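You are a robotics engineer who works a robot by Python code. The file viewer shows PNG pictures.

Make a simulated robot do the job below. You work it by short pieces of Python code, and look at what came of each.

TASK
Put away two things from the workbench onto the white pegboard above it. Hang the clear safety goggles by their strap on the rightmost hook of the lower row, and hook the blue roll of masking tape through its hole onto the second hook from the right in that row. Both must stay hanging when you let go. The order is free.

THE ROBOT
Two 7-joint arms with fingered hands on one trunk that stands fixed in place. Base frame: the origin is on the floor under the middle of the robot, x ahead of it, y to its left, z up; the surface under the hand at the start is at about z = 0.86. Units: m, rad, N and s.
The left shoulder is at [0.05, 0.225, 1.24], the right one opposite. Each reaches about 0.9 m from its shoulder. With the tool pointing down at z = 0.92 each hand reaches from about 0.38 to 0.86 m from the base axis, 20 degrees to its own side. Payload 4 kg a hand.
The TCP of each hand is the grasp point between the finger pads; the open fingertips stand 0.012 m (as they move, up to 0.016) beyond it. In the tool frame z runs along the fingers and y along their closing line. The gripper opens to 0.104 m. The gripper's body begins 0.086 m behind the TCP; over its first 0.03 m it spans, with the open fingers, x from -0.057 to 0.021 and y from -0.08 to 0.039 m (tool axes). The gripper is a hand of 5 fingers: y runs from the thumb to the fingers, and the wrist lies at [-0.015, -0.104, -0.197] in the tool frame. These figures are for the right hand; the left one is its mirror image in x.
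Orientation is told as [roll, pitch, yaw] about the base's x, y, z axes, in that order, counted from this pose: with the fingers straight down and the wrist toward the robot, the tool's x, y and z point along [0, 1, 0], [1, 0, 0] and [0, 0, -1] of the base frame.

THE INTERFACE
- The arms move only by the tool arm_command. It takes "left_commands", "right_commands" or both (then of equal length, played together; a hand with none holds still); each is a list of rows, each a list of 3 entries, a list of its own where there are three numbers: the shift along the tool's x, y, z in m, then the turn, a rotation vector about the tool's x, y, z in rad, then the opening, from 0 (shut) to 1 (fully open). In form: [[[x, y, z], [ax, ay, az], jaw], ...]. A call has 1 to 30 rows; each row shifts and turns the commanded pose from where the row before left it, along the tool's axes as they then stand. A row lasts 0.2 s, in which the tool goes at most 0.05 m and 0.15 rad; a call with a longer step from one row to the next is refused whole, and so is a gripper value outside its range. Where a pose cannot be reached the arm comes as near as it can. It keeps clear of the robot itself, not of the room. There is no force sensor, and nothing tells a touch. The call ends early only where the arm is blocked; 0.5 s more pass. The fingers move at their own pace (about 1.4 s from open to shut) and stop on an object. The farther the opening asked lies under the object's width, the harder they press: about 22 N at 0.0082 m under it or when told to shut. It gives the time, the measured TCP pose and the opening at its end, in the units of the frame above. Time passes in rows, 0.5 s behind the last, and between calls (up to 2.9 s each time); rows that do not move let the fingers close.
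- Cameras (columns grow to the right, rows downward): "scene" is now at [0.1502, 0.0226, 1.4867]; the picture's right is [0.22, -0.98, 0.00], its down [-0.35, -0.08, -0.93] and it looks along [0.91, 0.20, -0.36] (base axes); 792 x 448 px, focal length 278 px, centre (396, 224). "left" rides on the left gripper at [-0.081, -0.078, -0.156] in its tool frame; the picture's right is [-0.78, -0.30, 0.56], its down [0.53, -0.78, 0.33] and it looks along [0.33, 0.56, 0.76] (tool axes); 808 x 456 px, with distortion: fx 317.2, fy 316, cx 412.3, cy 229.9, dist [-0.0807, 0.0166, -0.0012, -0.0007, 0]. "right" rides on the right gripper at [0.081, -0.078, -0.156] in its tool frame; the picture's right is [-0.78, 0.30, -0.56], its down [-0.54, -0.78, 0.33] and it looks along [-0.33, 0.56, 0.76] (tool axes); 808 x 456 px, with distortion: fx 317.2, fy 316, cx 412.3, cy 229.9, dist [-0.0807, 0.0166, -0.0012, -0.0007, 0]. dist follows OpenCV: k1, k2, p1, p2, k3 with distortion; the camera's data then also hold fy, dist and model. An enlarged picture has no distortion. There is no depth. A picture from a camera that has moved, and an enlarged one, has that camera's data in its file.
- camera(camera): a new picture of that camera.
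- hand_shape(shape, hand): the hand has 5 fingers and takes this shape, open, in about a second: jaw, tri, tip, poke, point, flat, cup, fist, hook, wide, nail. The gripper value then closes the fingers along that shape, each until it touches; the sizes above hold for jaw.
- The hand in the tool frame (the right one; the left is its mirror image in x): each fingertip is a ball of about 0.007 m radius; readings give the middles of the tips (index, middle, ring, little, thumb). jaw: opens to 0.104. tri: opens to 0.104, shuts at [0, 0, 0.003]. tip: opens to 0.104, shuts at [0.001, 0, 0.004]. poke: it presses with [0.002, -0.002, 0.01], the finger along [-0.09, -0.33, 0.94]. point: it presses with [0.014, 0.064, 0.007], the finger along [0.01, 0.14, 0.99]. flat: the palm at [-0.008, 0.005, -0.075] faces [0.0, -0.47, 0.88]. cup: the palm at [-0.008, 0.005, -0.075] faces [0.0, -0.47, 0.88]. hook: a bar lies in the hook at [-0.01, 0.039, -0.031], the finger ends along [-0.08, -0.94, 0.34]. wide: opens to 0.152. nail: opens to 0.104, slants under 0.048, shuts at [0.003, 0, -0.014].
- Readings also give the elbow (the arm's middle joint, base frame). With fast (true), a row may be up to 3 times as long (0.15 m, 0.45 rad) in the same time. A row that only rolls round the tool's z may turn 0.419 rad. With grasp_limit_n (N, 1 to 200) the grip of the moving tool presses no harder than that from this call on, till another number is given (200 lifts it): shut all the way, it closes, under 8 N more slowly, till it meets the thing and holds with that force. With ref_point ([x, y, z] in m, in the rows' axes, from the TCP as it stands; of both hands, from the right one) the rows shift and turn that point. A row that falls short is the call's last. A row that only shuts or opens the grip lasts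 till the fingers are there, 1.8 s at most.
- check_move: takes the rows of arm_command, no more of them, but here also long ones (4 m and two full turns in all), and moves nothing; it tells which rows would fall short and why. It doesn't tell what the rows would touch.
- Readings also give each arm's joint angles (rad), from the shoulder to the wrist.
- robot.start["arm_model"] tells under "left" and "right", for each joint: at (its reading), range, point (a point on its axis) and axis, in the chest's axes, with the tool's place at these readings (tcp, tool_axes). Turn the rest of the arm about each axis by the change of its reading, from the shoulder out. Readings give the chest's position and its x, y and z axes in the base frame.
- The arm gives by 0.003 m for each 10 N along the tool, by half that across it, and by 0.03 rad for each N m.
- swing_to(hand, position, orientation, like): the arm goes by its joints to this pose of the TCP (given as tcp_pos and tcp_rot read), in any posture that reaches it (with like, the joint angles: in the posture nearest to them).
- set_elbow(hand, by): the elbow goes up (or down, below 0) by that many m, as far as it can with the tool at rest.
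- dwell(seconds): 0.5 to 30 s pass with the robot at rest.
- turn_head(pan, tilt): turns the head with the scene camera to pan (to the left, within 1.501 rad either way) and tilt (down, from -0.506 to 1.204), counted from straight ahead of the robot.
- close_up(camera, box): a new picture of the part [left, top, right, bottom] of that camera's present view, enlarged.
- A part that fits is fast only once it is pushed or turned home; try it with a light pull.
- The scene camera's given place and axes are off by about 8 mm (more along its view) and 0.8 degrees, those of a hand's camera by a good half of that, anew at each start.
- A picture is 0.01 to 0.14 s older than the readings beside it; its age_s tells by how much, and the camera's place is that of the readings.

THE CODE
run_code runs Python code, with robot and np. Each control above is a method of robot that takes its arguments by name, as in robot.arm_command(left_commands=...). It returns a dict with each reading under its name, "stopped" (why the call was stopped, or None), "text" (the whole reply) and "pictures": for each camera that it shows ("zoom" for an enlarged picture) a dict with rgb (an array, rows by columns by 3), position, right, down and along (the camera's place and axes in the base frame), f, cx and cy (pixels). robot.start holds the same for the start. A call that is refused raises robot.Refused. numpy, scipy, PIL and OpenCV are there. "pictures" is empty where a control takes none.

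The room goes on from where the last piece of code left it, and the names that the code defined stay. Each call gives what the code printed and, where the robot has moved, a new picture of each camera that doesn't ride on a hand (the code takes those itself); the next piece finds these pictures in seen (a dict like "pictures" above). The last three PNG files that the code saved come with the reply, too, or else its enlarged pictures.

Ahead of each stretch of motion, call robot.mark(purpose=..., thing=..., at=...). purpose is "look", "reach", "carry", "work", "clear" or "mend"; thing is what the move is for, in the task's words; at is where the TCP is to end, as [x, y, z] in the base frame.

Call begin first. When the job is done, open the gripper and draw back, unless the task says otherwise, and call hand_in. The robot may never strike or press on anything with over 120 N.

Request:
begin()

```text
The code runs in /workdir/runs/start0.
time_s: 0.0
left_tcp_pos: [0.4002, 0.229, 1.6557]
left_tcp_rot: [0.0, -0.002, 0.21]
left_grip_width: 0.1035
left_shape: jaw
left_fingertips: [[-0.006, 0.0578, 0.0033], [0.0111, 0.0594, 0.0039], [0.0281, 0.0605, -0.0003], [0.0437, 0.057, -0.019], [-0.0001, -0.059, 0.0022]]
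left_joint angles: [2.882, 0.274, -1.988, 0.63, 1.993, -2.011, 0.447]
left_elbow: [0.1439, 0.302, 1.5702]
right_tcp_pos: [0.3081, -0.0882, 1.6556]
right_tcp_rot: [-0.001, 0.0, 0.212]
right_grip_width: 0.1036
right_shape: jaw
right_fingertips: [[0.0066, 0.0577, 0.003], [-0.0112, 0.0592, 0.0042], [-0.0277, 0.0588, -0.0001], [-0.0433, 0.0574, -0.0188], [-0.0007, -0.0585, 0.0022]]
right_joint angles: [2.925, 0.239, -1.665, 0.82, 2.173, -2.011, 0.562]
right_elbow: [0.1272, -0.29, 1.5745]
chest position: [0.0005, 0.0001, 1.2404]
chest axes: [[1.0, 0.0, 0.0], [0.0, 1.0, 0.0], [0.0, 0.0, 1.0]]
head pan, tilt: [0.222, 0.372]
at 0 s; pictures: scene
```

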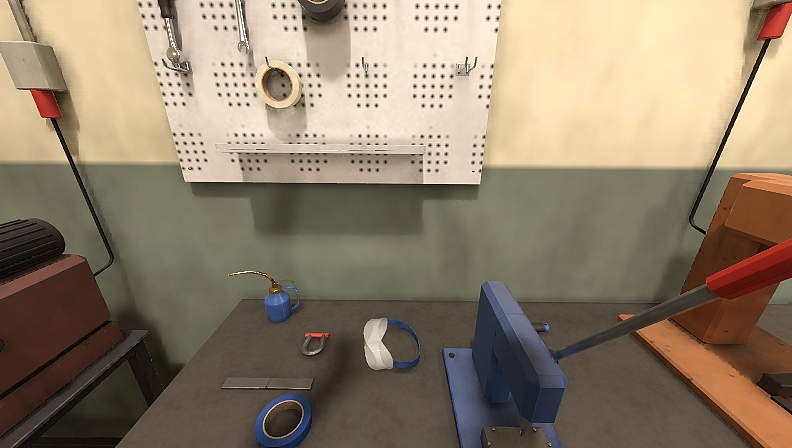

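```python
import json
from PIL import Image
s=robot.start
print({k:v for k,v in s.items() if k not in('pictures','text')})
p=s['pictures']['scene']
print({k:v for k,v in p.items() if k!='rgb'})
r=robot.close_up(camera='scene',box=[330,20,510,122]); Image.fromarray(r['pictures']['zoom']['rgb']).save('a.png')
print({k:v for k,v in r['pictures']['zoom'].items() if k!='rgb'})
r=robot.close_up(camera='scene',box=[320,295,460,385]); Image.fromarray(r['pictures']['zoom']['rgb']).save('b.png')
r=robot.close_up(camera='scene',box=[200,340,390,448]); Image.fromarray(r['pictures']['zoom']['rgb']).save('c.png')
```

```text
{'stopped': None, 'time_s': 0.0, 'left_tcp_pos': [0.4002, 0.229, 1.6557], 'left_tcp_rot': [0.0, -0.002, 0.21], 'left_grip_width': 0.1035, 'left_shape': 'jaw', 'left_fingertips': [[-0.006, 0.0578, 0.0033], [0.0111, 0.0594, 0.0039], [0.0281, 0.0605, -0.0003], [0.0437, 0.057, -0.019], [-0.0001, -0.059, 0.0022]], 'left_joint angles': [2.882, 0.274, -1.988, 0.63, 1.993, -2.011, 0.447], 'left_elbow': [0.1439, 0.302, 1.5702], 'right_tcp_pos': [0.3081, -0.0882, 1.6556], 'right_tcp_rot': [-0.001, 0.0, 0.212], 'right_grip_width': 0.1036, 'right_shape': 'jaw', 'right_fingertips': [[0.0066, 0.0577, 0.003], [-0.0112, 0.0592, 0.0042], [-0.0277, 0.0588, -0.0001], [-0.0433, 0.0574, -0.0188], [-0.0007, -0.0585, 0.0022]], 'right_joint angles': [2.925, 0.239, -1.665, 0.82, 2.173, -2.011, 0.562], 'right_elbow': [0.1272, -0.29, 1.5745], 'chest position': [0.0005, 0.0001, 1.2404], 'chest axes': [[1.0, 0.0, 0.0], [0.0, 1.0, 0.0], [0.0, 0.0, 1.0]], 'head pan, tilt': [0.222, 0.372], 'arm_model': {'left': {'at': [2.88224, 0.27471, -1.9881, 0.62937, 1.99247, -2.0101, 0.44646], 'range': [[-1.15192, 2.96706], [-0.40143, 2.56563], [-2.56563, 2.56563], [0.03491, 2.51327], [-2.86234, 2.86234],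 [-2.00713, 2.00713], [-3.00197, 3.00197]], 'point': [[0.05, 0.155, 0.0], [0.05, 0.225, 0.0], [0.0759, 0.2535, 0.0977], [0.1455, 0.3023, 0.3283], [0.1904, 0.2882, 0.425], [0.2953, 0.2212, 0.6117], [0.3278, 0.2281, 0.5678]], 'axis': [[0.0, -1.0, 0.0], [-0.9666, 0.0, 0.2564], [-0.2468, -0.2712, -0.9303], [0.8555, 0.3901, -0.3406], [-0.4675, 0.2987, -0.832], [-0.1468, -0.9544, -0.2601], [-0.5902, -0.1265, 0.7973]], 'slides': [False, False, False, False, False, False, False], 'tcp': [0.401, 0.2285, 0.4147], 'tool_axes': [[-0.2103, 0.9776, -0.0005], [0.9776, 0.2103, 0.0022], [0.0023, -0.0001, -1.0]]}, 'right': {'at': [2.92517, 0.23911, -1.66487, 0.8203, 2.17293, -2.0101, 0.56182], 'range': [[-1.15192, 2.96706], [-0.40143, 2.56563], [-2.56563, 2.56563], [0.03491, 2.51327], [-2.86234, 2.86234], [-2.00713, 2.00713], [-3.00197, 3.00197]], 'point': [[0.05, -0.155, 0.0], [0.05, -0.225, 0.0], [0.0719, -0.2499, 0.0996], [0.1259, -0.2885, 0.3363], [0.153, -0.2475, 0.4319], [0.2082, -0.125, 0.6116], [0.2406, -0.1181, 0.5677]], 'axis': [[0.0, -1.0, 0.0], [0.9767, 0.0, -0.2147], [0.2086, -0.2368, 0.9489], [-0.9676, 0.0912, 0.2354], [0.2463, 0.546, 0.8008], [0.5938, -0.738, 0.3205], [0.5885, 0.1268, -0.7985]], 'slides': [False, False, False, False, False, False, False], 'tcp': [0.3072, -0.0883, 0.4144], 'tool_axes': [[-0.2102, 0.9777, 0.0003], [0.9777, 0.2102, 0.0003], [0.0002, 0.0003, -1.0]]}}}
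{'position': array([0.1502, 0.0226, 1.4867]), 'right': array([ 0.2194, -0.9756,  0.    ]), 'down': array([-0.3548, -0.0798, -0.9315]), 'along': array([ 0.9088,  0.2044, -0.3637]), 'f': 278.4, 'cx': 396.0, 'cy': 224.0, 'age_s': 0.048}
{'position': array([0.1502, 0.0226, 1.4867]), 'right': array([ 0.2194, -0.9756,  0.    ]), 'down': array([-0.3548, -0.0798, -0.9315]), 'along': array([ 0.9088,  0.2044, -0.3637]), 'f': 1222.8, 'cx': 290.6, 'cy': 896.0, 'age_s': 0.048}
at 0 s; pictures: a.png, b.png, c.png
```

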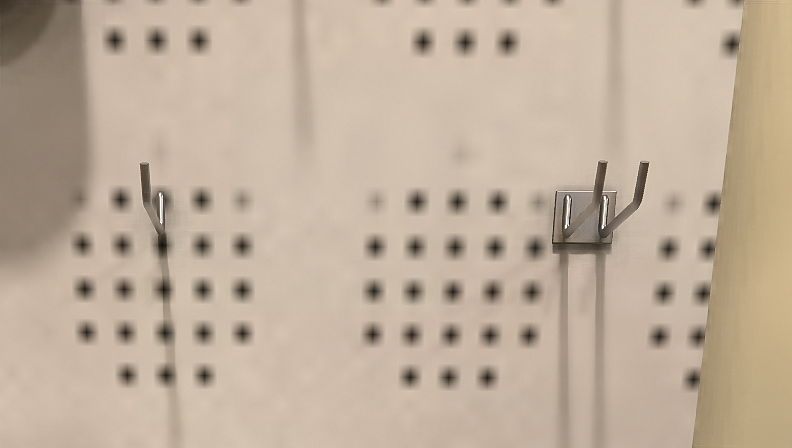

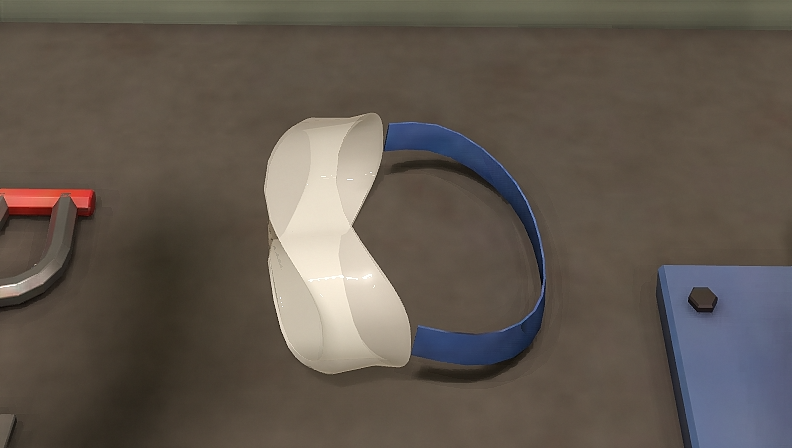

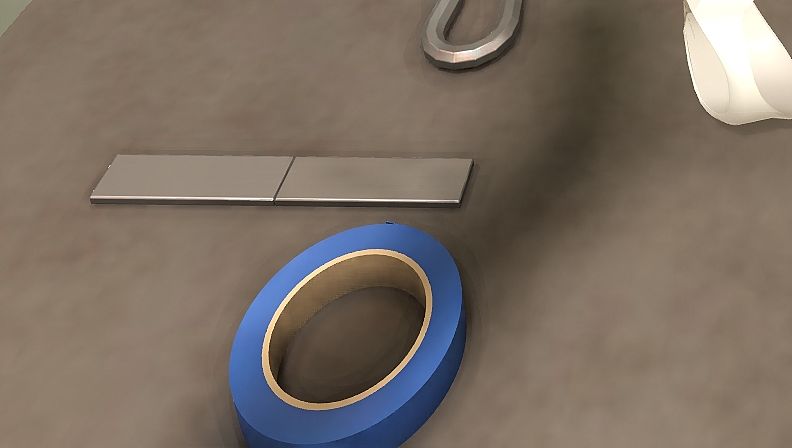

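```python
def info(p): return {k:(np.round(v,4).tolist() if isinstance(v,np.ndarray) else v) for k,v in p.items() if k!='rgb'}
P0={}
for c in ['left','right','scene']:
    r=robot.camera(camera=c); P0[c]=r['pictures'][c]; print(c,info(P0[c]))
    Image.fromarray(P0[c]['rgb']).resize((P0[c]['rgb'].shape[1]*2,P0[c]['rgb'].shape[0]*2),Image.LANCZOS).save(c+'.png')
```

```text
left {'position': [0.3418, 0.1329, 1.8091], 'right': [-0.1244, -0.8211, -0.557], 'down': [-0.8706, 0.3597, -0.3359], 'along': [0.476, 0.4432, -0.7596], 'f': 317.2, 'cx': 412.3, 'cy': 229.9, 'fy': 316.0, 'dist': [-0.0807, 0.0166, -0.0012, -0.0007, 0.0], 'model': 'radial', 'age_s': 0.048}
right {'position': [0.214, -0.0251, 1.8101], 'right': [0.4526, -0.6964, 0.5569], 'down': [-0.6462, -0.6865, -0.3334], 'along': [0.6145, -0.2089, -0.7608], 'f': 317.2, 'cx': 412.3, 'cy': 229.9, 'fy': 316.0, 'dist': [-0.0807, 0.0166, -0.0012, -0.0007, 0.0], 'model': 'radial', 'age_s': 0.031}
scene {'position': [0.1502, 0.0226, 1.4867], 'right': [0.2194, -0.9756, 0.0], 'down': [-0.3548, -0.0798, -0.9315], 'along': [0.9088, 0.2044, -0.3637], 'f': 278.4, 'cx': 396.0, 'cy': 224.0, 'age_s': 0.048}
at 0 s; pictures: left.png, right.png, scene.png
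```

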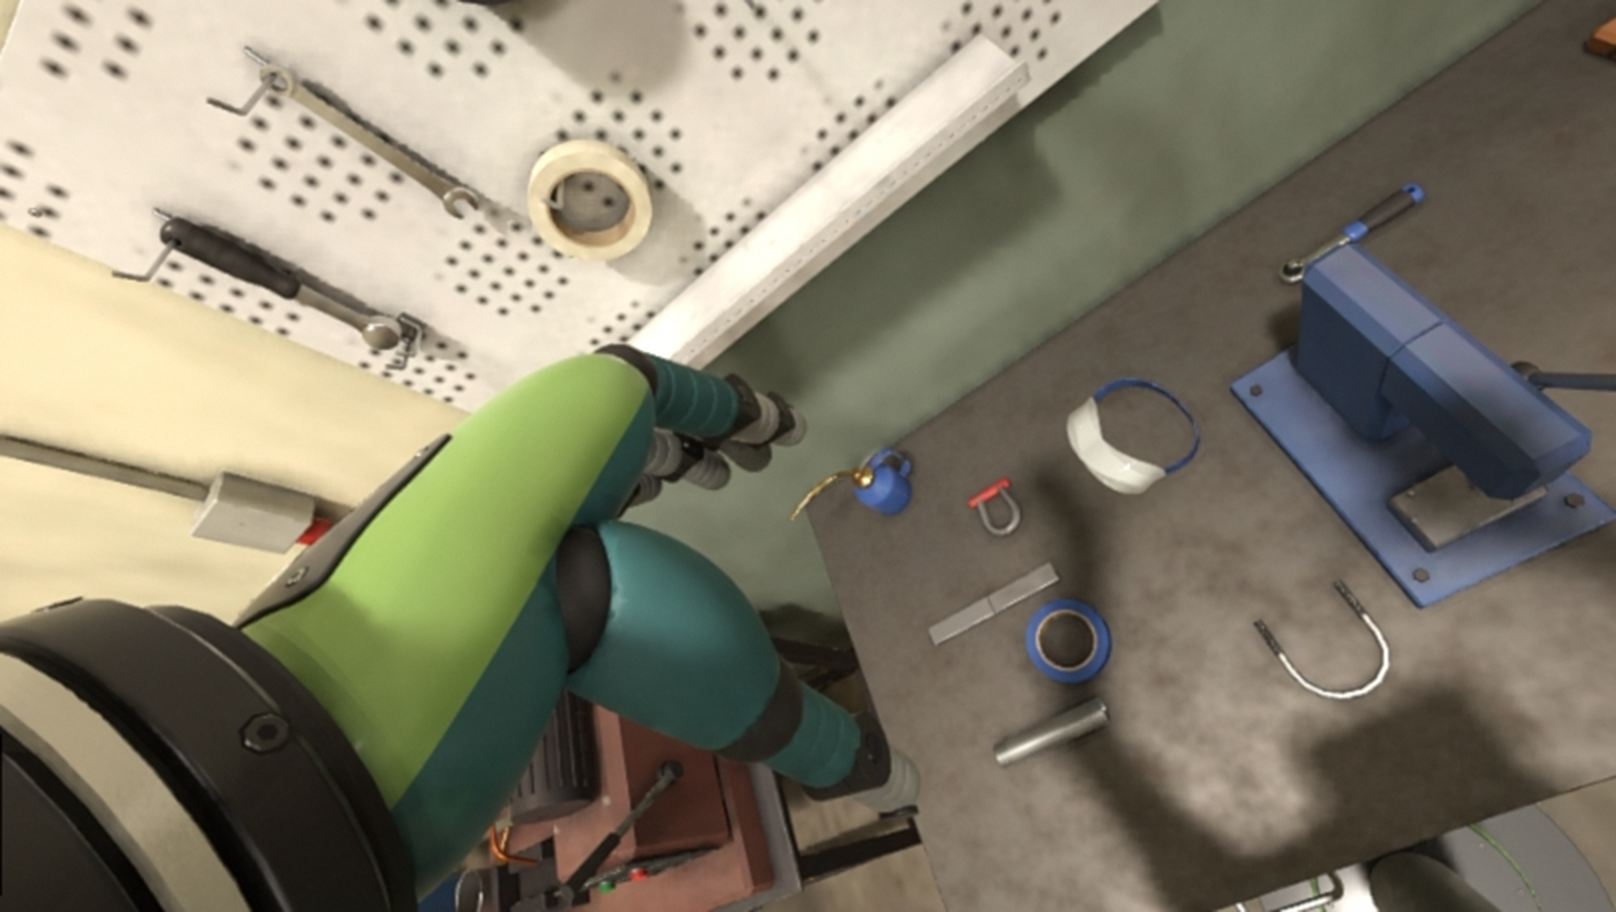

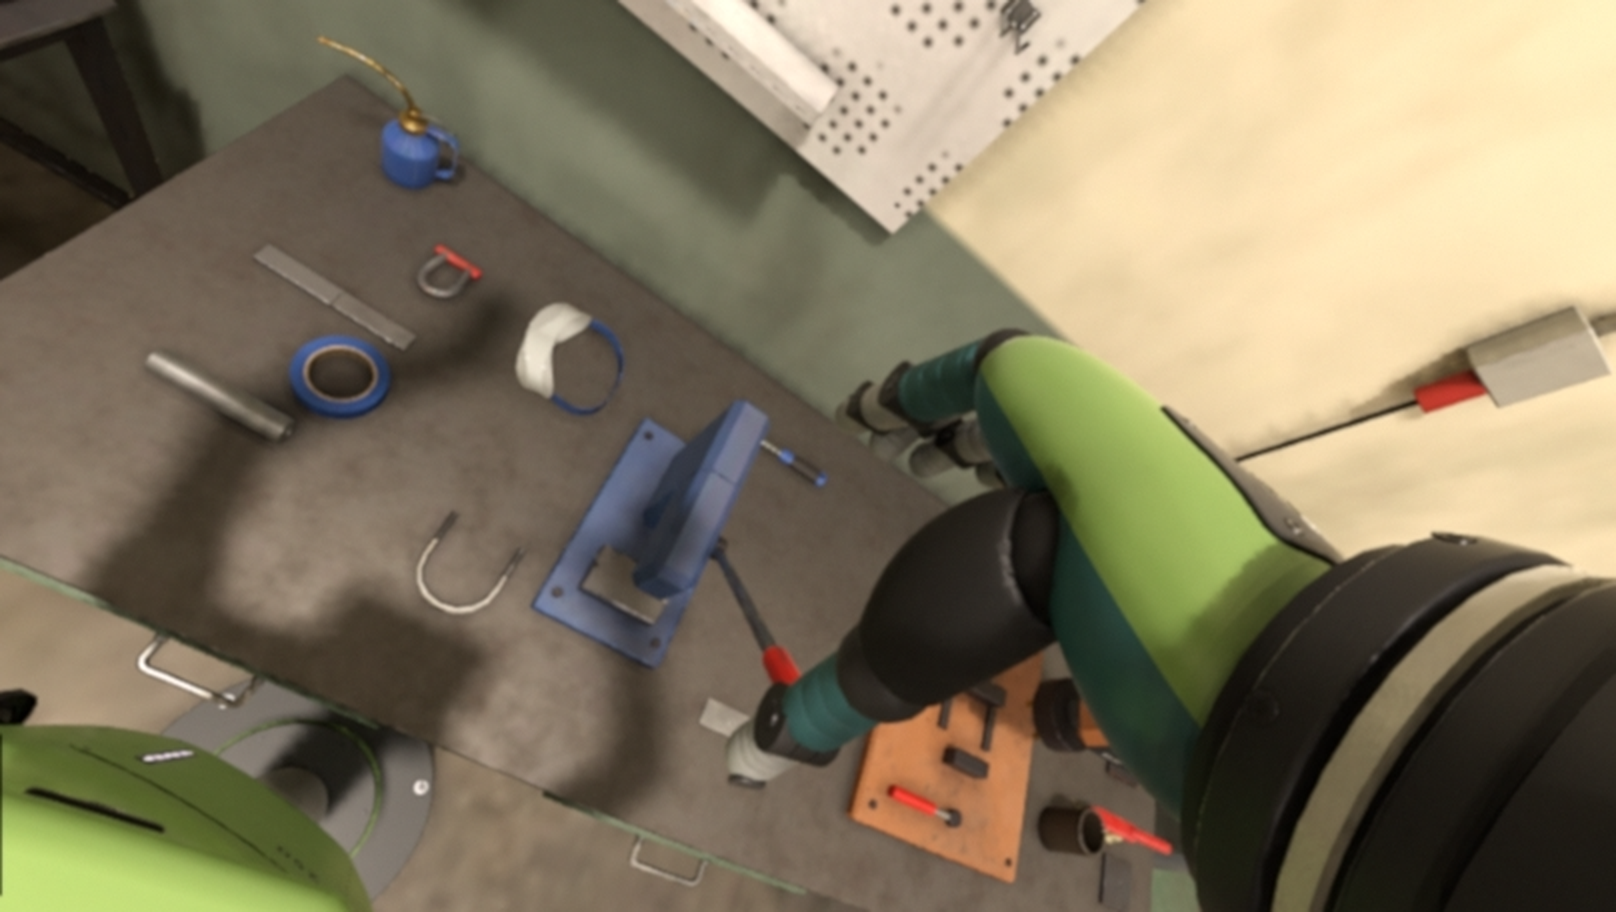

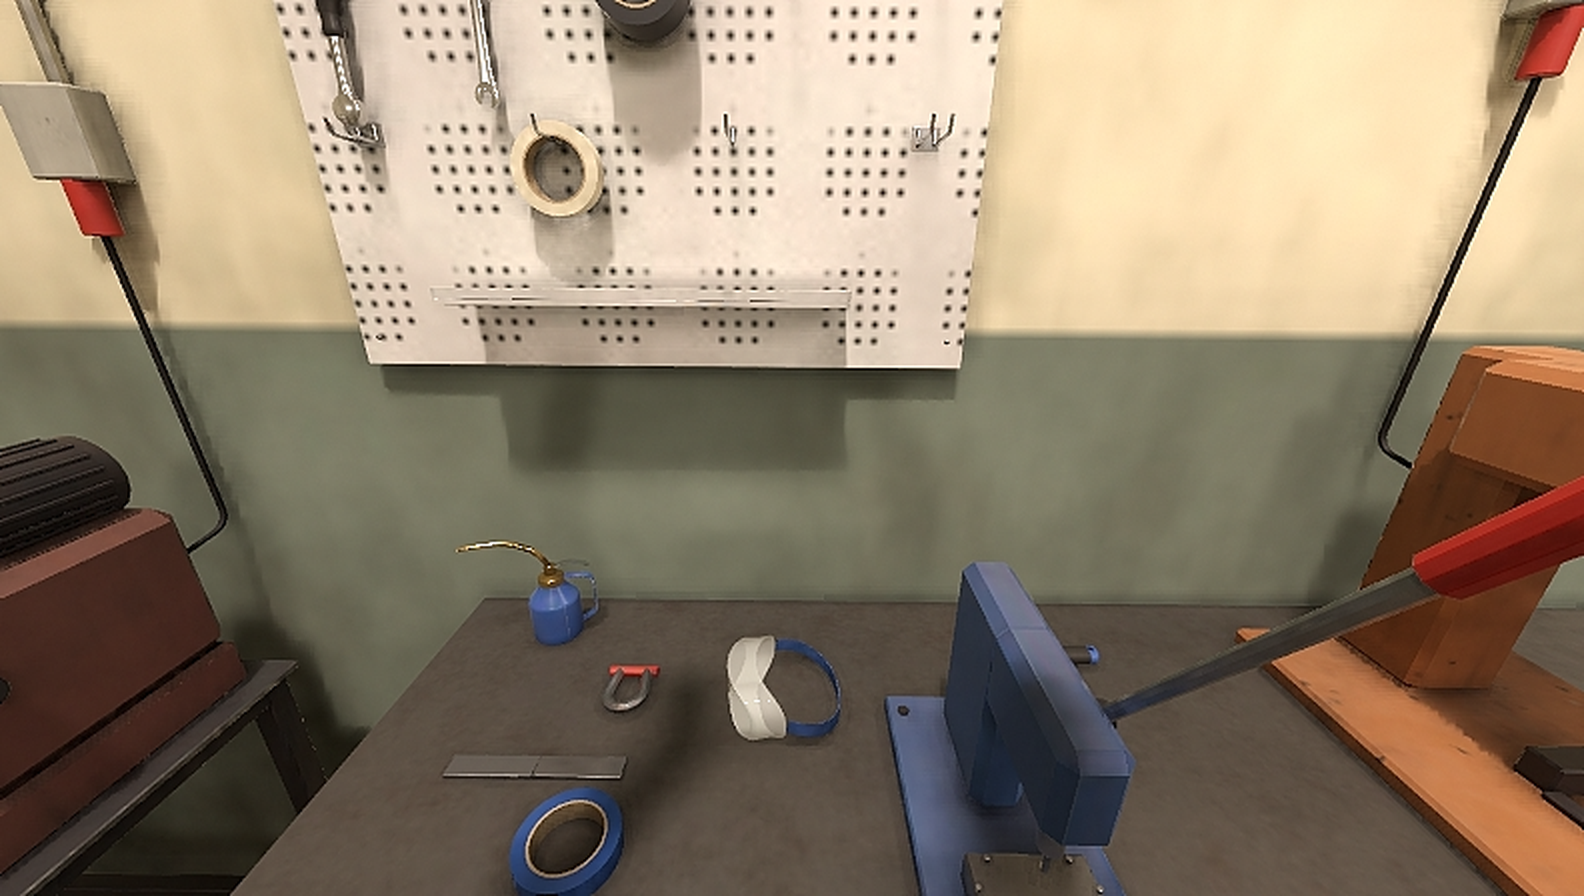

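```python
import cv2
from scipy.spatial.transform import Rotation as Rot
def ray(p,u,v):
    if 'dist' in p and p.get('dist') is not None:
        K=np.array([[p['f'],0,p['cx']],[0,p.get('fy',p['f']),p['cy']],[0,0,1]])
        x,y=cv2.undistortPoints(np.array([[[u,v]]],float),K,np.array(p['dist'],float))[0,0]
    else:
        x=(u-p['cx'])/p['f']; y=(v-p['cy'])/p.get('fy',p['f'])
    d=x*np.array(p['right'])+y*np.array(p['down'])+np.array(p['along'])
    return np.array(p['position'],float), d/np.linalg.norm(d)
def proj(p,X):
    X=np.atleast_2d(np.array(X,float))-np.array(p['position'])
    c=np.stack([X@np.array(p['right']),X@np.array(p['down']),X@np.array(p['along'])],1)
    x=c[:,0]/c[:,2]; y=c[:,1]/c[:,2]
    if p.get('dist') is not None:
        k1,k2,p1,p2,k3=p['dist']; r2=x*x+y*y; f=1+k1*r2+k2*r2**2+k3*r2**3
        x,y=x*f+2*p1*x*y+p2*(r2+2*x*x), y*f+p1*(r2+2*y*y)+2*p2*x*y
    return np.stack([p['f']*x+p['cx'],p.get('fy',p['f'])*y+p['cy']],1)
def tri(obs):
    A=np.zeros((3,3)); b=np.zeros(3); R=[]
    for p,u,v in obs:
        o,d=ray(p,u,v); M=np.eye(3)-np.outer(d,d); A+=M; b+=M@o; R.append((o,M))
    X=np.linalg.solve(A,b)
    return X,[round(float(np.linalg.norm(M@(X-o))),4) for o,M in R]
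def onz(p,u,v,z):
    o,d=ray(p,u,v); return o+d*(z-o[2])/d[2]
def onplane(p,u,v,P,n):
    o,d=ray(p,u,v); return o+d*((np.array(P)-o)@n)/(d@n)
Z={}
def zoom(cam,box,name):
    r=robot.close_up(camera=cam,box=box); p=r['pictures']['zoom']; Z[name]=p
    Image.fromarray(p['rgb']).save(name+'.png'); return p
zoom('right',[450,0,570,68],'r_hook')
zoom('right',[220,140,360,219],'r_gog')
zoom('left',[500,175,640,254],'l_gog')
```

```text
at 0 s; pictures: r_hook.png, r_gog.png, l_gog.png
```

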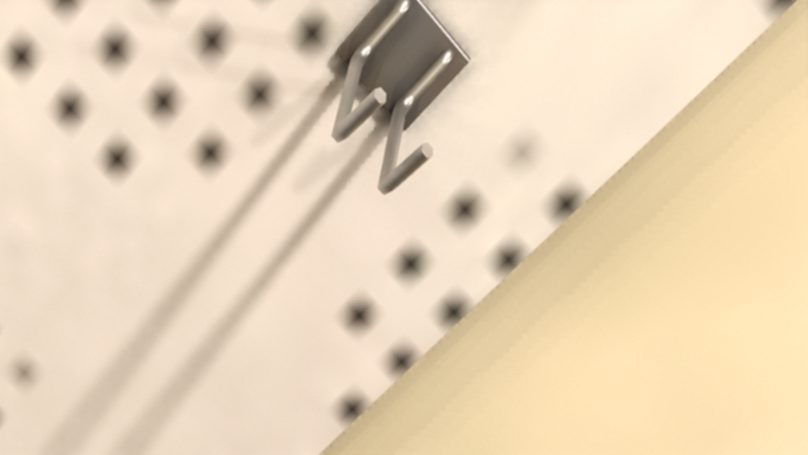

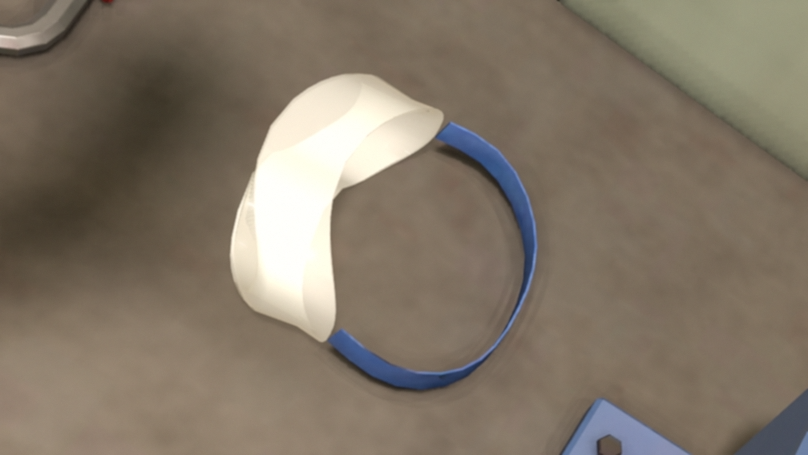

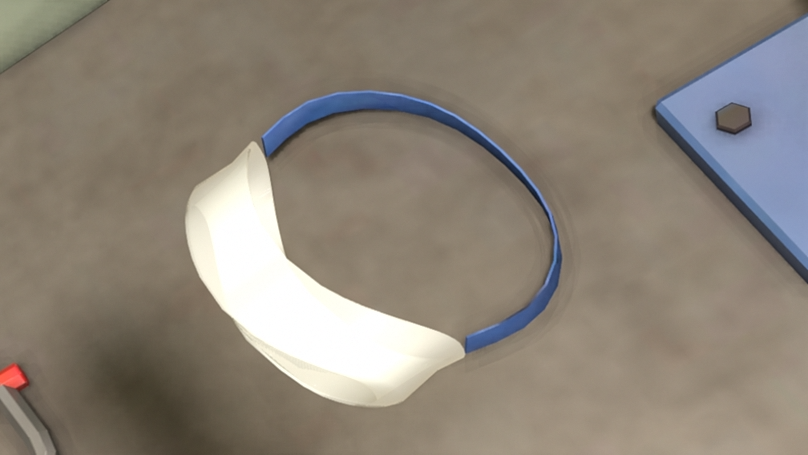

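```python
zoom('scene',[410,35,510,92],'s_hook1')
zoom('scene',[315,35,415,92],'s_hook2')
zoom('scene',[320,295,460,374],'s_gog')
```

```text
at 0 s; pictures: s_hook1.png, s_hook2.png, s_gog.png
```

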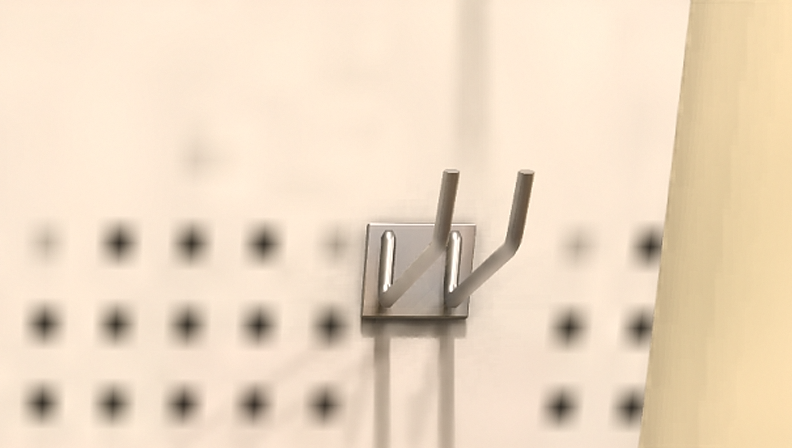

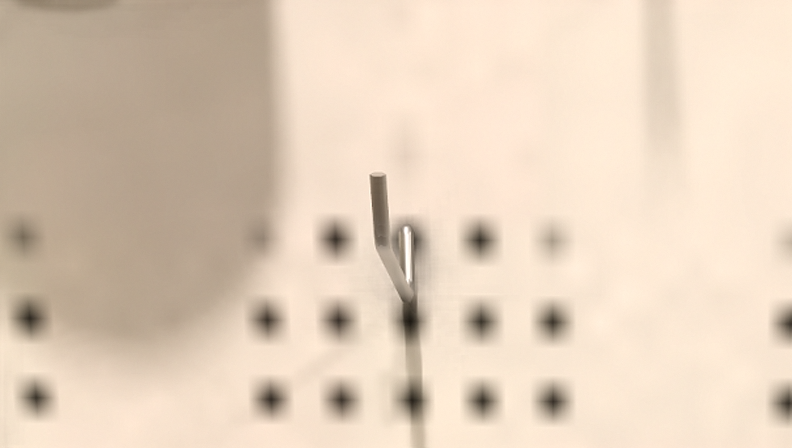

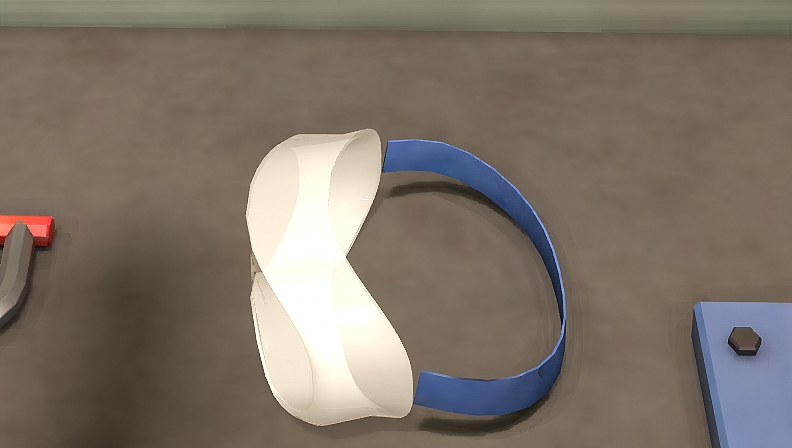

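```python
zoom('scene',[230,385,342,448],'s_tape')
zoom('left',[474,286,594,354],'l_tape')
zoom('right',[110,154,230,222],'r_tape')
```

```text
at 0 s; pictures: s_tape.png, l_tape.png, r_tape.png
```

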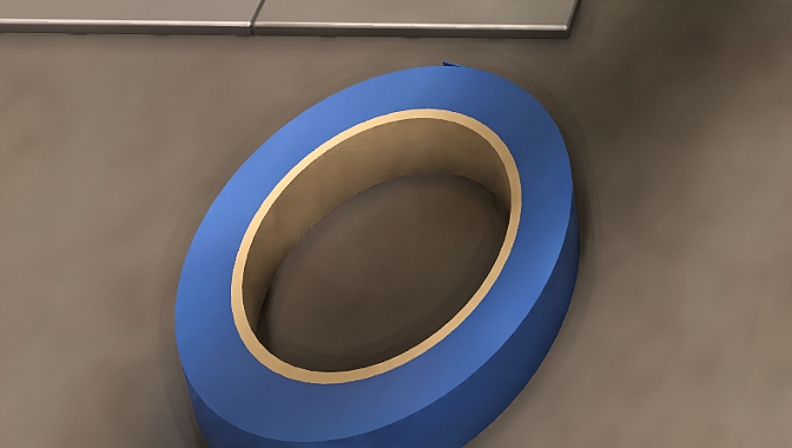

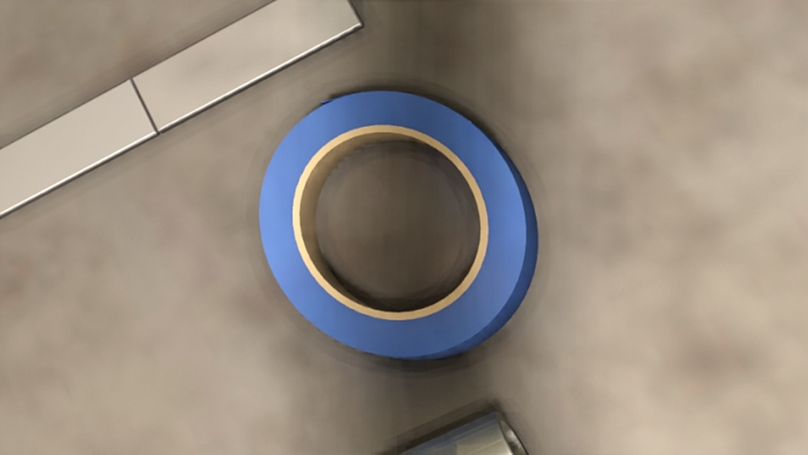

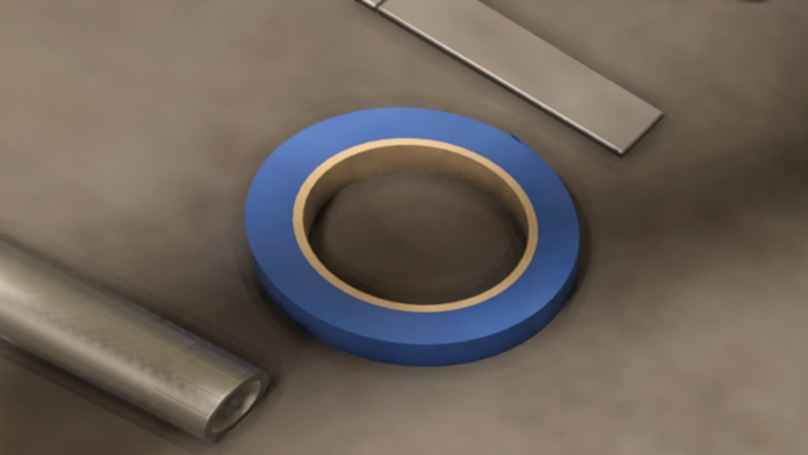

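```python
np.set_printoptions(precision=4,suppress=True)
print('tipL',tri([(Z['s_hook1'],451,172),(Z['r_hook'],380,94)]))
print('tipR',tri([(Z['s_hook1'],526,172),(Z['r_hook'],426,150)]))
print('bendL',tri([(Z['s_hook1'],440,245),(Z['r_hook'],339,136)]))
print('bendR',tri([(Z['s_hook1'],513,247),(Z['r_hook'],385,188)]))
print('rootL',tri([(Z['s_hook1'],386,302),(Z['r_hook'],360,57)]))
print('rootR',tri([(Z['s_hook1'],452,303),(Z['r_hook'],402,106)]))
print('plate TR',tri([(Z['s_hook1'],476,224),(Z['r_hook'],470,59)]))
print('plate BL',tri([(Z['s_hook1'],362,318),(Z['r_hook'],331,64)]))
print('bolt',tri([(Z['s_gog'],745,338),(Z['r_gog'],609,445),(Z['l_gog'],734,117)]))
print('strap far top',tri([(Z['s_gog'],388,141),(Z['r_gog'],450,122),(Z['l_gog'],262,137)]))
print('strap far bot',tri([(Z['s_gog'],383,171),(Z['r_gog'],437,138),(Z['l_gog'],268,156)]))
print('strap near top',tri([(Z['s_gog'],420,372),(Z['r_gog'],340,329),(Z['l_gog'],466,337)]))
print('strap near bot',tri([(Z['s_gog'],415,403),(Z['r_gog'],329,342),(Z['l_gog'],466,353)]))
print('ruler corner',tri([(Z['s_tape'],570,30),(Z['r_tape'],622,152),(Z['l_tape'],361,24)]))
print('ruler mid',tri([(Z['s_tape'],253,26),(Z['r_tape'],377,6),(Z['l_tape'],158,132)]))
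print('tape tab',tri([(Z['s_tape'],444,62),(Z['r_tape'],512,134),(Z['l_tape'],330,97)]))
print('tape c',tri([(Z['s_tape'],376,246),(Z['r_tape'],415,224),(Z['l_tape'],391,222)]))
print('board BR',tri([(P0['scene'],480.5,183.5),(P0['right'],446,116.5),(P0['left'],579,1)]))
```

```text
tipL (array([0.9107, 0.0192, 1.6123]), [0.0057, 0.0057])
tipR (array([ 0.9142, -0.0024,  1.6121]), [0.0057, 0.0057])
bendL (array([0.9177, 0.0205, 1.5943]), [0.0059, 0.0059])
bendR (array([ 0.9235, -0.0009,  1.594 ]), [0.0058, 0.0058])
rootL (array([0.9979, 0.0374, 1.5893]), [0.0057, 0.0057])
rootR (array([1.003 , 0.0159, 1.5891]), [0.0055, 0.0055])
plate TR (array([1.0056, 0.01  , 1.6126]), [0.0057, 0.0057])
plate BL (array([0.9895, 0.0436, 1.5836]), [0.0068, 0.0068])
bolt (array([ 0.7432, -0.0086,  0.8846]), [0.01, 0.004, 0.0071])
strap far top (array([0.819 , 0.1862, 0.9023]), [0.0098, 0.0052, 0.0059])
strap far bot (array([0.8164, 0.1881, 0.8838]), [0.0103, 0.0055, 0.0058])
strap near top (array([0.6726, 0.1345, 0.9041]), [0.0099, 0.0049, 0.006])
strap near bot (array([0.6718, 0.1367, 0.8853]), [0.0099, 0.0055, 0.0053])
ruler corner (array([0.5778, 0.3218, 0.8707]), [0.0083, 0.0045, 0.0043])
ruler mid (array([0.5531, 0.4257, 0.8752]), [0.0082, 0.0046, 0.0041])
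tape tab (array([0.5415, 0.3409, 0.898 ]), [0.01, 0.0035, 0.0072])
tape c (array([0.4859, 0.3307, 0.8952]), [0.0088, 0.0039, 0.0053])
board BR (array([ 1.0213, -0.0512,  1.2923]), [0.0059, 0.0062, 0.0026])
at 0 s; pictures: none, as the robot has not moved
```

```python
from scipy import ndimage as ndi
def holes(p,sig=1.3,thr=0.25):
    g=p['rgb'].astype(float).mean(2)
    bg=ndi.median_filter(g,size=15)
    d=(bg-g)/np.maximum(bg,1)
    ds=ndi.gaussian_filter(d,sig*0.6)
    mx=(ds==ndi.maximum_filter(ds,5))&(ds>thr)&(bg>130)
    out=[]
    for v,u in zip(*np.nonzero(mx)):
        r=3
        if u<5 or v<5 or u>g.shape[1]-6 or v>g.shape[0]-6: continue
        w=np.clip(d[v-r:v+r+1,u-r:u+r+1]-0.3*ds[v,u],0,None)
        ring=np.concatenate([d[v-4,u-4:u+5],d[v+4,u-4:u+5],d[v-4:v+5,u-4],d[v-4:v+5,u+4]])
        if ring.max()>0.6*ds[v,u]: continue
        yy,xx=np.mgrid[-r:r+1,-r:r+1]
        out.append((u+(w*xx).sum()/w.sum()+0.5,v+(w*yy).sum()/w.sum()+0.5))
    return np.array(out)
n0=np.array([np.cos(0.21),np.sin(0.21),0]); t0=np.array([-n0[1],n0[0],0])
B0=np.array([1.003,0.02,1.6])
import matplotlib
print(matplotlib.__version__)
```

```text
Traceback (most recent call last):
  File "code7", line 21, in <module>
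    import matplotlib
ModuleNotFoundError: No module named 'matplotlib'
at 0 s; pictures: none, as the robot has not moved
```

```python
H={c:holes(P0[c]) for c in P0}
img=np.full((900,1200,3),255,np.uint8)
cols={'scene':(255,0,0),'left':(0,160,0),'right':(0,0,255)}
HB={}
for c in H:
    pts=np.array([onplane(P0[c],u,v,B0,n0) for u,v in H[c]])
    s_=(pts-B0)@t0; z_=pts[:,2]
    ok=(s_>-0.08)&(s_<0.9)&(z_>1.29)&(z_<2.0)
    H[c]=H[c][ok]; HB[c]=np.stack([s_[ok],z_[ok]],1); print(c,ok.sum())
    for a,b in HB[c]:
        cv2.circle(img,(int(1080-a*1150),int(880-(b-1.28)*1150)),3,cols[c],-1)
Image.fromarray(img).save('grid.png')
```

```text
left 130
right 41
scene 236
at 0 s; pictures: grid.png
```

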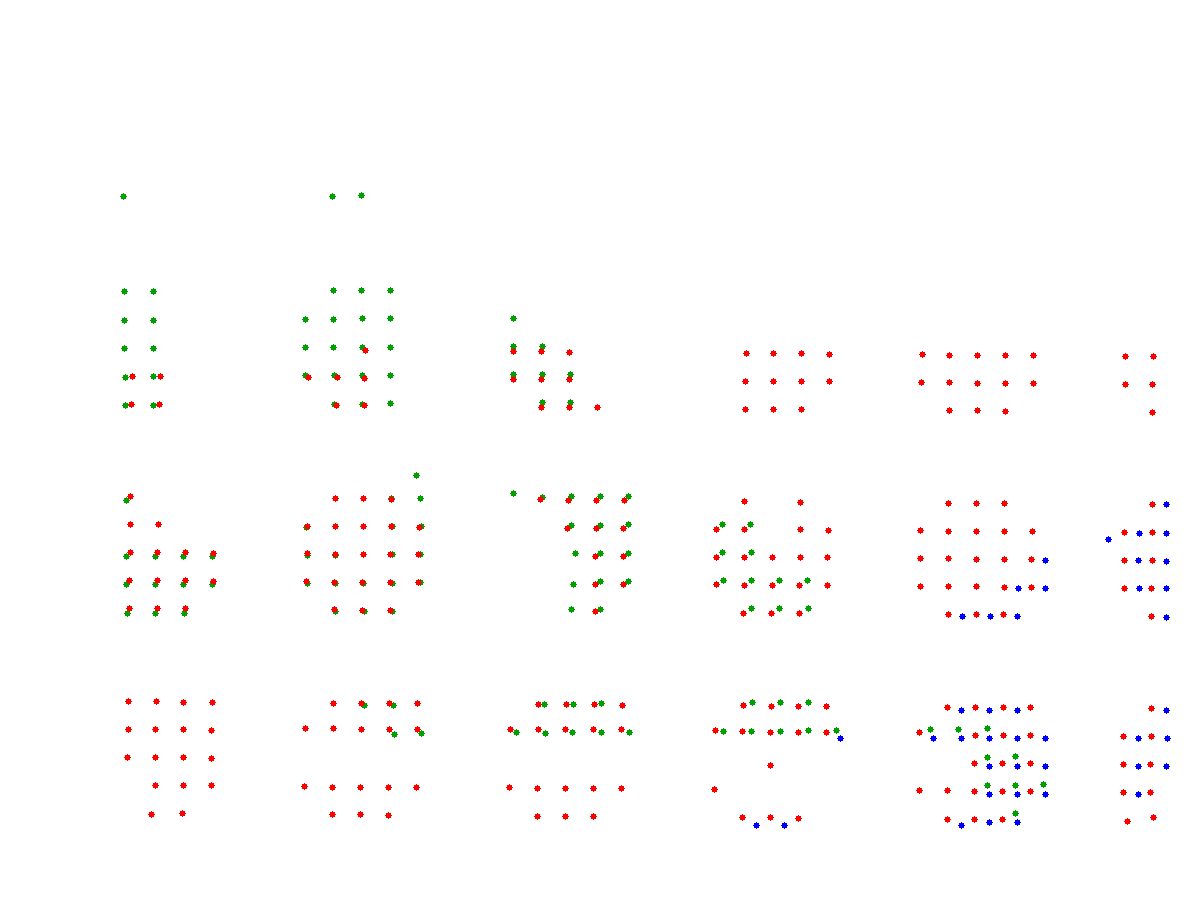

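```python
from scipy.optimize import least_squares
def topx(ab): return np.stack([1080-ab[:,0]*1150,880-(ab[:,1]-1.28)*1150],1)
GI={}
for c in H:
    q=topx(HB[c]); out=[]
    for k,(x,y) in enumerate(q):
        if c=='scene': cx=lambda I:157+I*204.9; cy=lambda J,I:349+J*205.0+I*1.4
        elif c=='left': cx=lambda I:154+I*208.5; cy=lambda J,I:348+J*207.5-I*1.0
        else: cx=lambda I:990+(I-4)*204.5; cy=lambda J,I:560+(J-1)*206
        I=min(range(0,6),key=lambda I:abs(x-cx(I))); J=min(range(-1,3),key=lambda J:abs(y-cy(J,I)))
        i=(x-cx(I))/28.2; j=(y-cy(J,I))/28.2
        if abs(i-round(i))<0.2 and abs(j-round(j))<0.2 and abs(round(i))<=2 and abs(round(j))<=2:
            out.append((H[c][k][0],H[c][k][1],I,round(i),J,round(j)))
    GI[c]=np.array(out); print(c,len(out))
def corr(p,e):
    # e: 3 shift in camera axes, 3 rot in camera axes
    Rm=np.stack([p['right'],p['down'],p['along']],1).astype(float)
    U,_,Vt=np.linalg.svd(Rm); Rm=U@Vt
    q=dict(p); q['position']=np.array(p['position'])+Rm@e[:3]
    R2=Rm@Rot.from_rotvec(e[3:]).as_matrix()
    q['right'],q['down'],q['along']=R2[:,0],R2[:,1],R2[:,2]
    return q
for k in Z: Z[k]['cam']={'s':'scene','l':'left','r':'right'}[k[0]]
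for c in P0: P0[c]['cam']=c
PTS={
'tipL':[(Z['s_hook1'],451,172),(Z['r_hook'],380,94)],
'tipR':[(Z['s_hook1'],526,172),(Z['r_hook'],426,150)],
'bendL':[(Z['s_hook1'],440,245),(Z['r_hook'],339,136)],
'bendR':[(Z['s_hook1'],513,247),(Z['r_hook'],385,188)],
'plateTR':[(Z['s_hook1'],476,224),(Z['r_hook'],470,59)],
'bolt':[(Z['s_gog'],745,338),(Z['r_gog'],609,445),(Z['l_gog'],734,117)],
'sft':[(Z['s_gog'],388,141),(Z['r_gog'],450,122),(Z['l_gog'],262,137)],
'sfb':[(Z['s_gog'],383,171),(Z['r_gog'],437,138),(Z['l_gog'],268,156)],
'snt':[(Z['s_gog'],420,372),(Z['r_gog'],340,329),(Z['l_gog'],466,337)],
'snb':[(Z['s_gog'],415,403),(Z['r_gog'],329,342),(Z['l_gog'],466,353)],
'rulerc':[(Z['s_tape'],570,30),(Z['r_tape'],622,152),(Z['l_tape'],361,24)],
'rulerm':[(Z['s_tape'],253,26),(Z['r_tape'],377,6),(Z['l_tape'],158,132)],
'tab':[(Z['s_tape'],444,62),(Z['r_tape'],512,134),(Z['l_tape'],330,97)],
}
GV=[(P0[c],GI[c]) for c in GI]
cams=['scene','left','right']
def gridX(g,b):
    d,yaw,s0,z0,T,pp=b
    n=np.array([np.cos(yaw),np.sin(yaw),0]); t=np.array([-n[1],n[0],0])
    s=s0-g[:,2]*T-g[:,3]*pp; z=z0-g[:,4]*T-g[:,5]*pp
    return d*n+s[:,None]*t+z[:,None]*np.array([0,0,1.])
def solveBA(PTS,GV,extra=None,verbose=True):
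    names=list(PTS)
    x0=np.concatenate([np.zeros(18),[B0@n0,0.21,B0@t0+0.80,1.74,0.178,0.0245]]+[tri(PTS[k])[0] for k in names])
    def res(x):
        E={c:x[6*i:6*i+6] for i,c in enumerate(cams)}; b=x[18:24]; X=x[24:].reshape(-1,3); r=[]
        r+= [E['scene']/np.array([.005,.005,.008,.008,.008,.008])]
        for c in ('left','right'): r+=[E[c]/np.array([.003,.003,.004,.005,.005,.005])]
        for p,g in GV:
            r.append(((proj(corr(p,E[p['cam']]),gridX(g,b))-g[:,:2])/(0.35*max(1,p['f']/600))).ravel())
        for k,Xk in zip(names,X):
            for p,u,v in PTS[k]:
                r.append((proj(corr(p,E[p['cam']]),Xk)[0]-[u,v])/max(0.6,p['f']/1000))
        if extra: r.append(extra(E,b,dict(zip(names,X))))
        return np.concatenate(r)
    o=least_squares(res,x0,loss='soft_l1',x_scale=0.01)
    x=o.x; E={c:x[6*i:6*i+6] for i,c in enumerate(cams)}; b=x[18:24]; X=dict(zip(names,x[24:].reshape(-1,3)))
    C=np.linalg.inv(o.jac.T@o.jac); sd=np.sqrt(np.diag(C))
    if verbose:
        print('rms',np.sqrt(np.mean(o.fun**2)))
        for i,c in enumerate(cams): print(c,E[c],sd[6*i:6*i+6])
        print('board',b,sd[18:24])
        for i,k in enumerate(names): print(k,X[k],sd[24+3*i:27+3*i])
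    return E,b,X
E,bb,X=solveBA(PTS,GV)
```

```text
left 129
right 40
scene 236
rms 0.5668642430385943
scene [ 0.0057 -0.0008 -0.005   0.0073  0.004  -0.0064] [0.0028 0.0045 0.0033 0.0011 0.004  0.0016]
left [ 0.0004 -0.0017  0.0027 -0.0026 -0.0014  0.0058] [0.0027 0.003  0.0034 0.0025 0.0016 0.0033]
right [-0.0024 -0.0002 -0.0038  0.006   0.003  -0.0015] [0.0032 0.0025 0.0035 0.0031 0.0021 0.0032]
board [0.9716 0.2125 0.5953 1.7433 0.1756 0.024 ] [0.0103 0.0043 0.0086 0.003  0.0024 0.0003]
tipL [0.8973 0.0179 1.6205] [0.0095 0.0036 0.0034]
tipR [ 0.9006 -0.0034  1.6204] [0.0096 0.0037 0.0034]
bendL [0.9044 0.0192 1.6028] [0.0096 0.0037 0.0035]
bendR [ 0.9099 -0.002   1.6026] [0.0097 0.0037 0.0035]
plateTR [0.99   0.009  1.6216] [0.0109 0.004  0.0034]
bolt [ 0.7369 -0.009   0.8993] [0.0077 0.0033 0.0123]
sft [0.8134 0.1837 0.9148] [0.0087 0.0038 0.0121]
sfb [0.8111 0.1855 0.8964] [0.0087 0.0038 0.0124]
snt [0.6704 0.133  0.9132] [0.0068 0.0032 0.0121]
snb [0.6697 0.1352 0.8947] [0.0068 0.0032 0.0124]
rulerc [0.5798 0.3213 0.8723] [0.0058 0.0047 0.0127]
rulerm [0.5564 0.4269 0.8732] [0.0056 0.006  0.0127]
tab [0.5439 0.3426 0.896 ] [0.0057 0.0052 0.0129]
at 0 s; pictures: none, as the robot has not moved
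```

```python
def C(p): return corr(p,E[p['cam']])
def core_edges(p):
    a=p['rgb'].astype(int)
    blue=((a[...,2]-a[...,0])>35).astype(np.uint8)
    blue=cv2.morphologyEx(blue,cv2.MORPH_OPEN,np.ones((3,3),np.uint8))
    cs,h=cv2.findContours(blue,cv2.RETR_CCOMP,cv2.CHAIN_APPROX_NONE)
    inner=max([c for c,hh in zip(cs,h[0]) if hh[3]>=0],key=len)[:,0,:]+0.5
    outer=max([c for c,hh in zip(cs,h[0]) if hh[3]<0],key=len)[:,0,:]+0.5
    return inner,outer
ed={k:core_edges(Z[k]) for k in('s_tape','l_tape','r_tape')}
def resid(x):
    r=[]
    for k in ed:
        p=C(Z[k]); q=np.array([onz(p,u,v,x[2]) for u,v in ed[k][0][::10]])
        r.append(np.linalg.norm(q[:,:2]-x[:2],axis=1)-x[3])
    return np.concatenate(r)
o=least_squares(resid,[0.49,0.33,0.89,0.04]); print('core outer',o.x,np.std(o.fun)); TC=o.x
p=C(Z['s_tape'])
for name,(u,v) in {'outer top far':(440,66),'outer top left':(176,310),'outer top near':(300,440),'inner far':(420,118),'inner near':(320,371)}.items():
    print(name,np.linalg.norm(onz(p,u,v,TC[2])[:2]-TC[:2]))
ri=np.linalg.norm(onz(p,420,118,TC[2])[:2]-TC[:2])
for z in np.arange(0.855,0.88,0.003): print(round(z,3),np.linalg.norm(onz(p,420,173,z)[:2]-TC[:2])-ri, np.linalg.norm(onz(C(Z['r_tape']),412,172,z)[:2]-TC[:2])-ri)
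nB=np.array([np.cos(bb[1]),np.sin(bb[1]),0]); tB=np.array([-nB[1],nB[0],0])
for k in('tipL','tipR','bendL','bendR','plateTR'): print(k,bb[0]-X[k]@nB,X[k]@tB,X[k][2])
print('tip2',onplane(C(Z['s_hook2']),378,175,X['tipL'],nB),'bend2',onplane(C(Z['s_hook2']),381,243,X['bendL'],nB),'root2',onplane(C(Z['s_hook2']),409,298,nB*(bb[0]-0.004),nB))
AM=robot.start['arm_model']; CH=np.array([0,0,1.24])
def fk(q,side='left',allp=False):
    m=AM[side]; R=np.eye(3); t=np.zeros(3); pts=[]
    for i in range(7):
        a=np.array(m['axis'][i]); a/=np.linalg.norm(a); p=np.array(m['point'][i])
        pts.append(R@p+t+CH)
        Ri=Rot.from_rotvec(a*(q[i]-m['at'][i])).as_matrix()
        t=t+R@(p-Ri@p); R=R@Ri
    Rt=R@np.array(m['tool_axes']).T; P=R@np.array(m['tcp'])+t+CH
    return (P,Rt,np.array(pts)) if allp else (P,Rt)
print(fk(AM['left']['at'],allp=True))
print(fk([0,0,0,0,0,0,0],allp=True))
```

```text
core outer [0.4899 0.3314 0.8937 0.0411] 0.0003080069666290906
outer top far 0.055467192019522576
outer top left 0.05509290794325019
outer top near 0.0546933547261882
inner far 0.03770884191582657
inner near 0.037221047843475484
0.855 0.010695205379348677 0.006553698890214454
0.858 0.008378735780832307 0.005001422754057086
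0.861 0.006073621885831736 0.0034491532760878574
0.864 0.003781756420994431 0.0018968912391712153
0.867 0.0015054623538814094 0.00034463755390405637
0.87 -0.0007523828920915493 -0.001207606714225186
0.873 -0.0029881800126497354 -0.0027598403104427405
0.876 -0.005197379973576714 -0.0043120617467039615
0.879 -0.007374171199698007 -0.005864269244845836
tipL 0.09062914691017476 -0.17170587843187307 1.6204966871458664
tipR 0.09191209066628248 -0.19322368928114994 1.6203986378873865
bendL 0.0834128547399473 -0.1719968263299478 1.6028430419410549
bendR 0.0825169769763171 -0.19381979182367012 1.602611508098119
plateTR 0.0018949237779382067 -0.19999703371925995 1.6215661907895276
tip2 [0.8469 0.2517 1.6183] bend2 [0.8538 0.2538 1.6019] root2 [0.9314 0.2707 1.5979]
(array([0.401 , 0.2285, 1.6547]), array([[-0.2103,  0.9776,  0.0023],
       [ 0.9776,  0.2103, -0.0001],
       [-0.0005,  0.0022, -1.    ]]), array([[0.05  , 0.155 , 1.24  ],
       [0.05  , 0.225 , 1.24  ],
       [0.0759, 0.2535, 1.3377],
       [0.1455, 0.3023, 1.5683],
       [0.1904, 0.2882, 1.665 ],
       [0.2953, 0.2212, 1.8517],
       [0.3278, 0.2281, 1.8078]]))
(array([0.0148, 0.21  , 0.3396]), array([[ 0.0001,  0.7987, -0.6017],
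       [ 1.    , -0.    ,  0.    ],
       [ 0.0001, -0.6017, -0.7987]]), array([[0.05  , 0.155 , 1.24  ],
       [0.05  , 0.225 , 1.24  ],
       [0.05  , 0.225 , 1.135 ],
       [0.0701, 0.225 , 0.89  ],
       [0.05  , 0.225 , 0.7844],
       [0.05  , 0.225 , 0.56  ],
       [0.0501, 0.225 , 0.5049]]))
at 0 s; pictures: none, as the robot has not moved
```

```python
pl,pr=C(P0['left']),C(P0['right'])
print('pipe R end',tri([(pl,1101/2,712/2),(pr,284/2,428/2)]))
print('pipe L end',tri([(pl,1000/2,753/2),(pr,152/2,362/2)]))
print('oil top',tri([(pl,862/2,478/2),(pr,413/2,120/2),(C(P0['scene']),551/2,573/2)]))
print('oil spout',tri([(pl,793/2,518/2),(pr,320/2,40/2),(C(P0['scene']),458/2,550/2)]))
print('shackle',tri([(pl,1008/2,484/2),(pr,480/2,274/2),(C(P0['scene']),658/2,670/2)]))
print('press top back L',tri([(pl,1305/2,270/2),(pr,735/2,403/2),(C(P0['scene']),962/2,570/2)]))
print('press top front',tri([(pl,1545/2,470/2),(pr,650/2,580/2),(C(P0['scene']),1082/2,775/2)]))
print('shelf front R',tri([(pl,1030/2,68/2),(C(P0['scene']),850/2,293/2)]))
print('shelf front L',onplane(C(P0['scene']),432/2,290/2,tri([(pl,1030/2,68/2),(C(P0['scene']),850/2,293/2)])[0],nB))
R0=np.array([[0,1,0],[1,0,0],[0,0,-1]],float).T
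def Rrpy(r,p,y): return Rot.from_euler('xyz',[r,p,y]).as_matrix()@R0
def rpy(R): return Rot.from_matrix(R@R0.T).as_euler('xyz')
lo,hi=np.array(AM['left']['range']).T
def ik(P,R,q0,w=0.002,side='left'):
    lo,hi=np.array(AM[side]['range']).T
    def f(q):
        p,r=fk(q,side); return np.concatenate([p-P,0.3*Rot.from_matrix(r@R.T).as_rotvec(),w*(q-q0)])
    o=least_squares(f,np.clip(q0,lo+1e-3,hi-1e-3),bounds=(lo,hi)); return o.x,np.linalg.norm(o.fun[:3]),np.linalg.norm(o.fun[3:6])/0.3
def iks(P,R,n=30,side='left'):
    out=[]; rng=np.random.default_rng(0); lo,hi=np.array(AM[side]['range']).T
    for i in range(n):
        q,e,er=ik(P,R,rng.uniform(lo,hi),w=1e-4,side=side)
        if e<1e-3 and er<0.01: out.append(q)
    return out
Pg=np.array([0.49,0.331,0.885])-0.0465*nB
for q in sorted(iks(Pg,Rrpy(0,0,0.21),20),key=lambda q:q[2]): print(np.round(q,2),fk(q,allp=True)[2][3])
```

```text
pipe R end (array([0.3913, 0.3124, 0.8972]), [0.0014, 0.0014])
pipe L end (array([0.3621, 0.4787, 0.8509]), [0.0036, 0.0036])
oil top (array([0.7949, 0.547 , 0.9899]), [0.0014, 0.0002, 0.0014])
oil spout (array([0.7408, 0.6512, 1.0494]), [0.0022, 0.0006, 0.0017])
shackle (array([0.7448, 0.3501, 0.8844]), [0.0029, 0.003, 0.0011])
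press top back L (array([ 0.7417, -0.0631,  1.1212]), [0.0057, 0.0043, 0.0032])
press top front (array([ 0.4775, -0.1277,  1.1258]), [0.0057, 0.0063, 0.0008])
shelf front R (array([0.8621, 0.1005, 1.4229]), [0.0008, 0.0008])
shelf front L [0.7519 0.6114 1.4221]
[ 1.93  1.15 -2.57  2.21  0.45 -0.94  1.78] [0.1979 0.5406 1.2771]
[ 1.73  1.24 -2.32  2.21  0.48 -0.99  1.65] [0.1784 0.5511 1.2473]
[ 1.48  1.29 -2.03  2.21 -2.65  1.03 -1.59] [0.1625 0.5565 1.2211]
[ 0.88  1.31 -1.36  2.21 -2.65  1.11 -1.76] [0.1363 0.5583 1.1742]
[ 0.64  1.29 -1.09  2.21  0.49 -1.15  1.31] [0.1258 0.5562 1.1538]
[ 0.56  1.28 -1.    2.21 -2.65  1.16 -1.85] [0.1222 0.555  1.1463]
[ 0.15  1.11 -0.49  2.21  0.47 -1.27  1.07] [0.0927 0.5344 1.0808]
[-0.95  2.55  0.02  2.21  0.17 -0.73  2.59] [0.2987 0.4188 1.3932]
[ 0.05 -0.04  0.33  2.21  0.03 -1.61 -0.12] [0.0869 0.2179 0.8915]
[-1.15  2.03  0.49  2.21 -2.7   0.91 -1.3 ] [0.2077 0.5339 1.2912]
[ 0.24 -0.4   0.6   2.21 -0.17 -1.58 -0.55] [0.1426 0.0987 0.9264]
[ 1.91 -0.4   2.54  2.21  2.69  0.93  0.98] [0.3638 0.0987 1.332 ]
[ 1.91 -0.4   2.54  2.21  2.69  0.93  0.98] [0.3638 0.0987 1.332 ]
[ 1.91 -0.4   2.54  2.21 -0.45 -0.93 -2.16] [0.3639 0.0997 1.3329]
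at 0 s; pictures: none, as the robot has not moved
```

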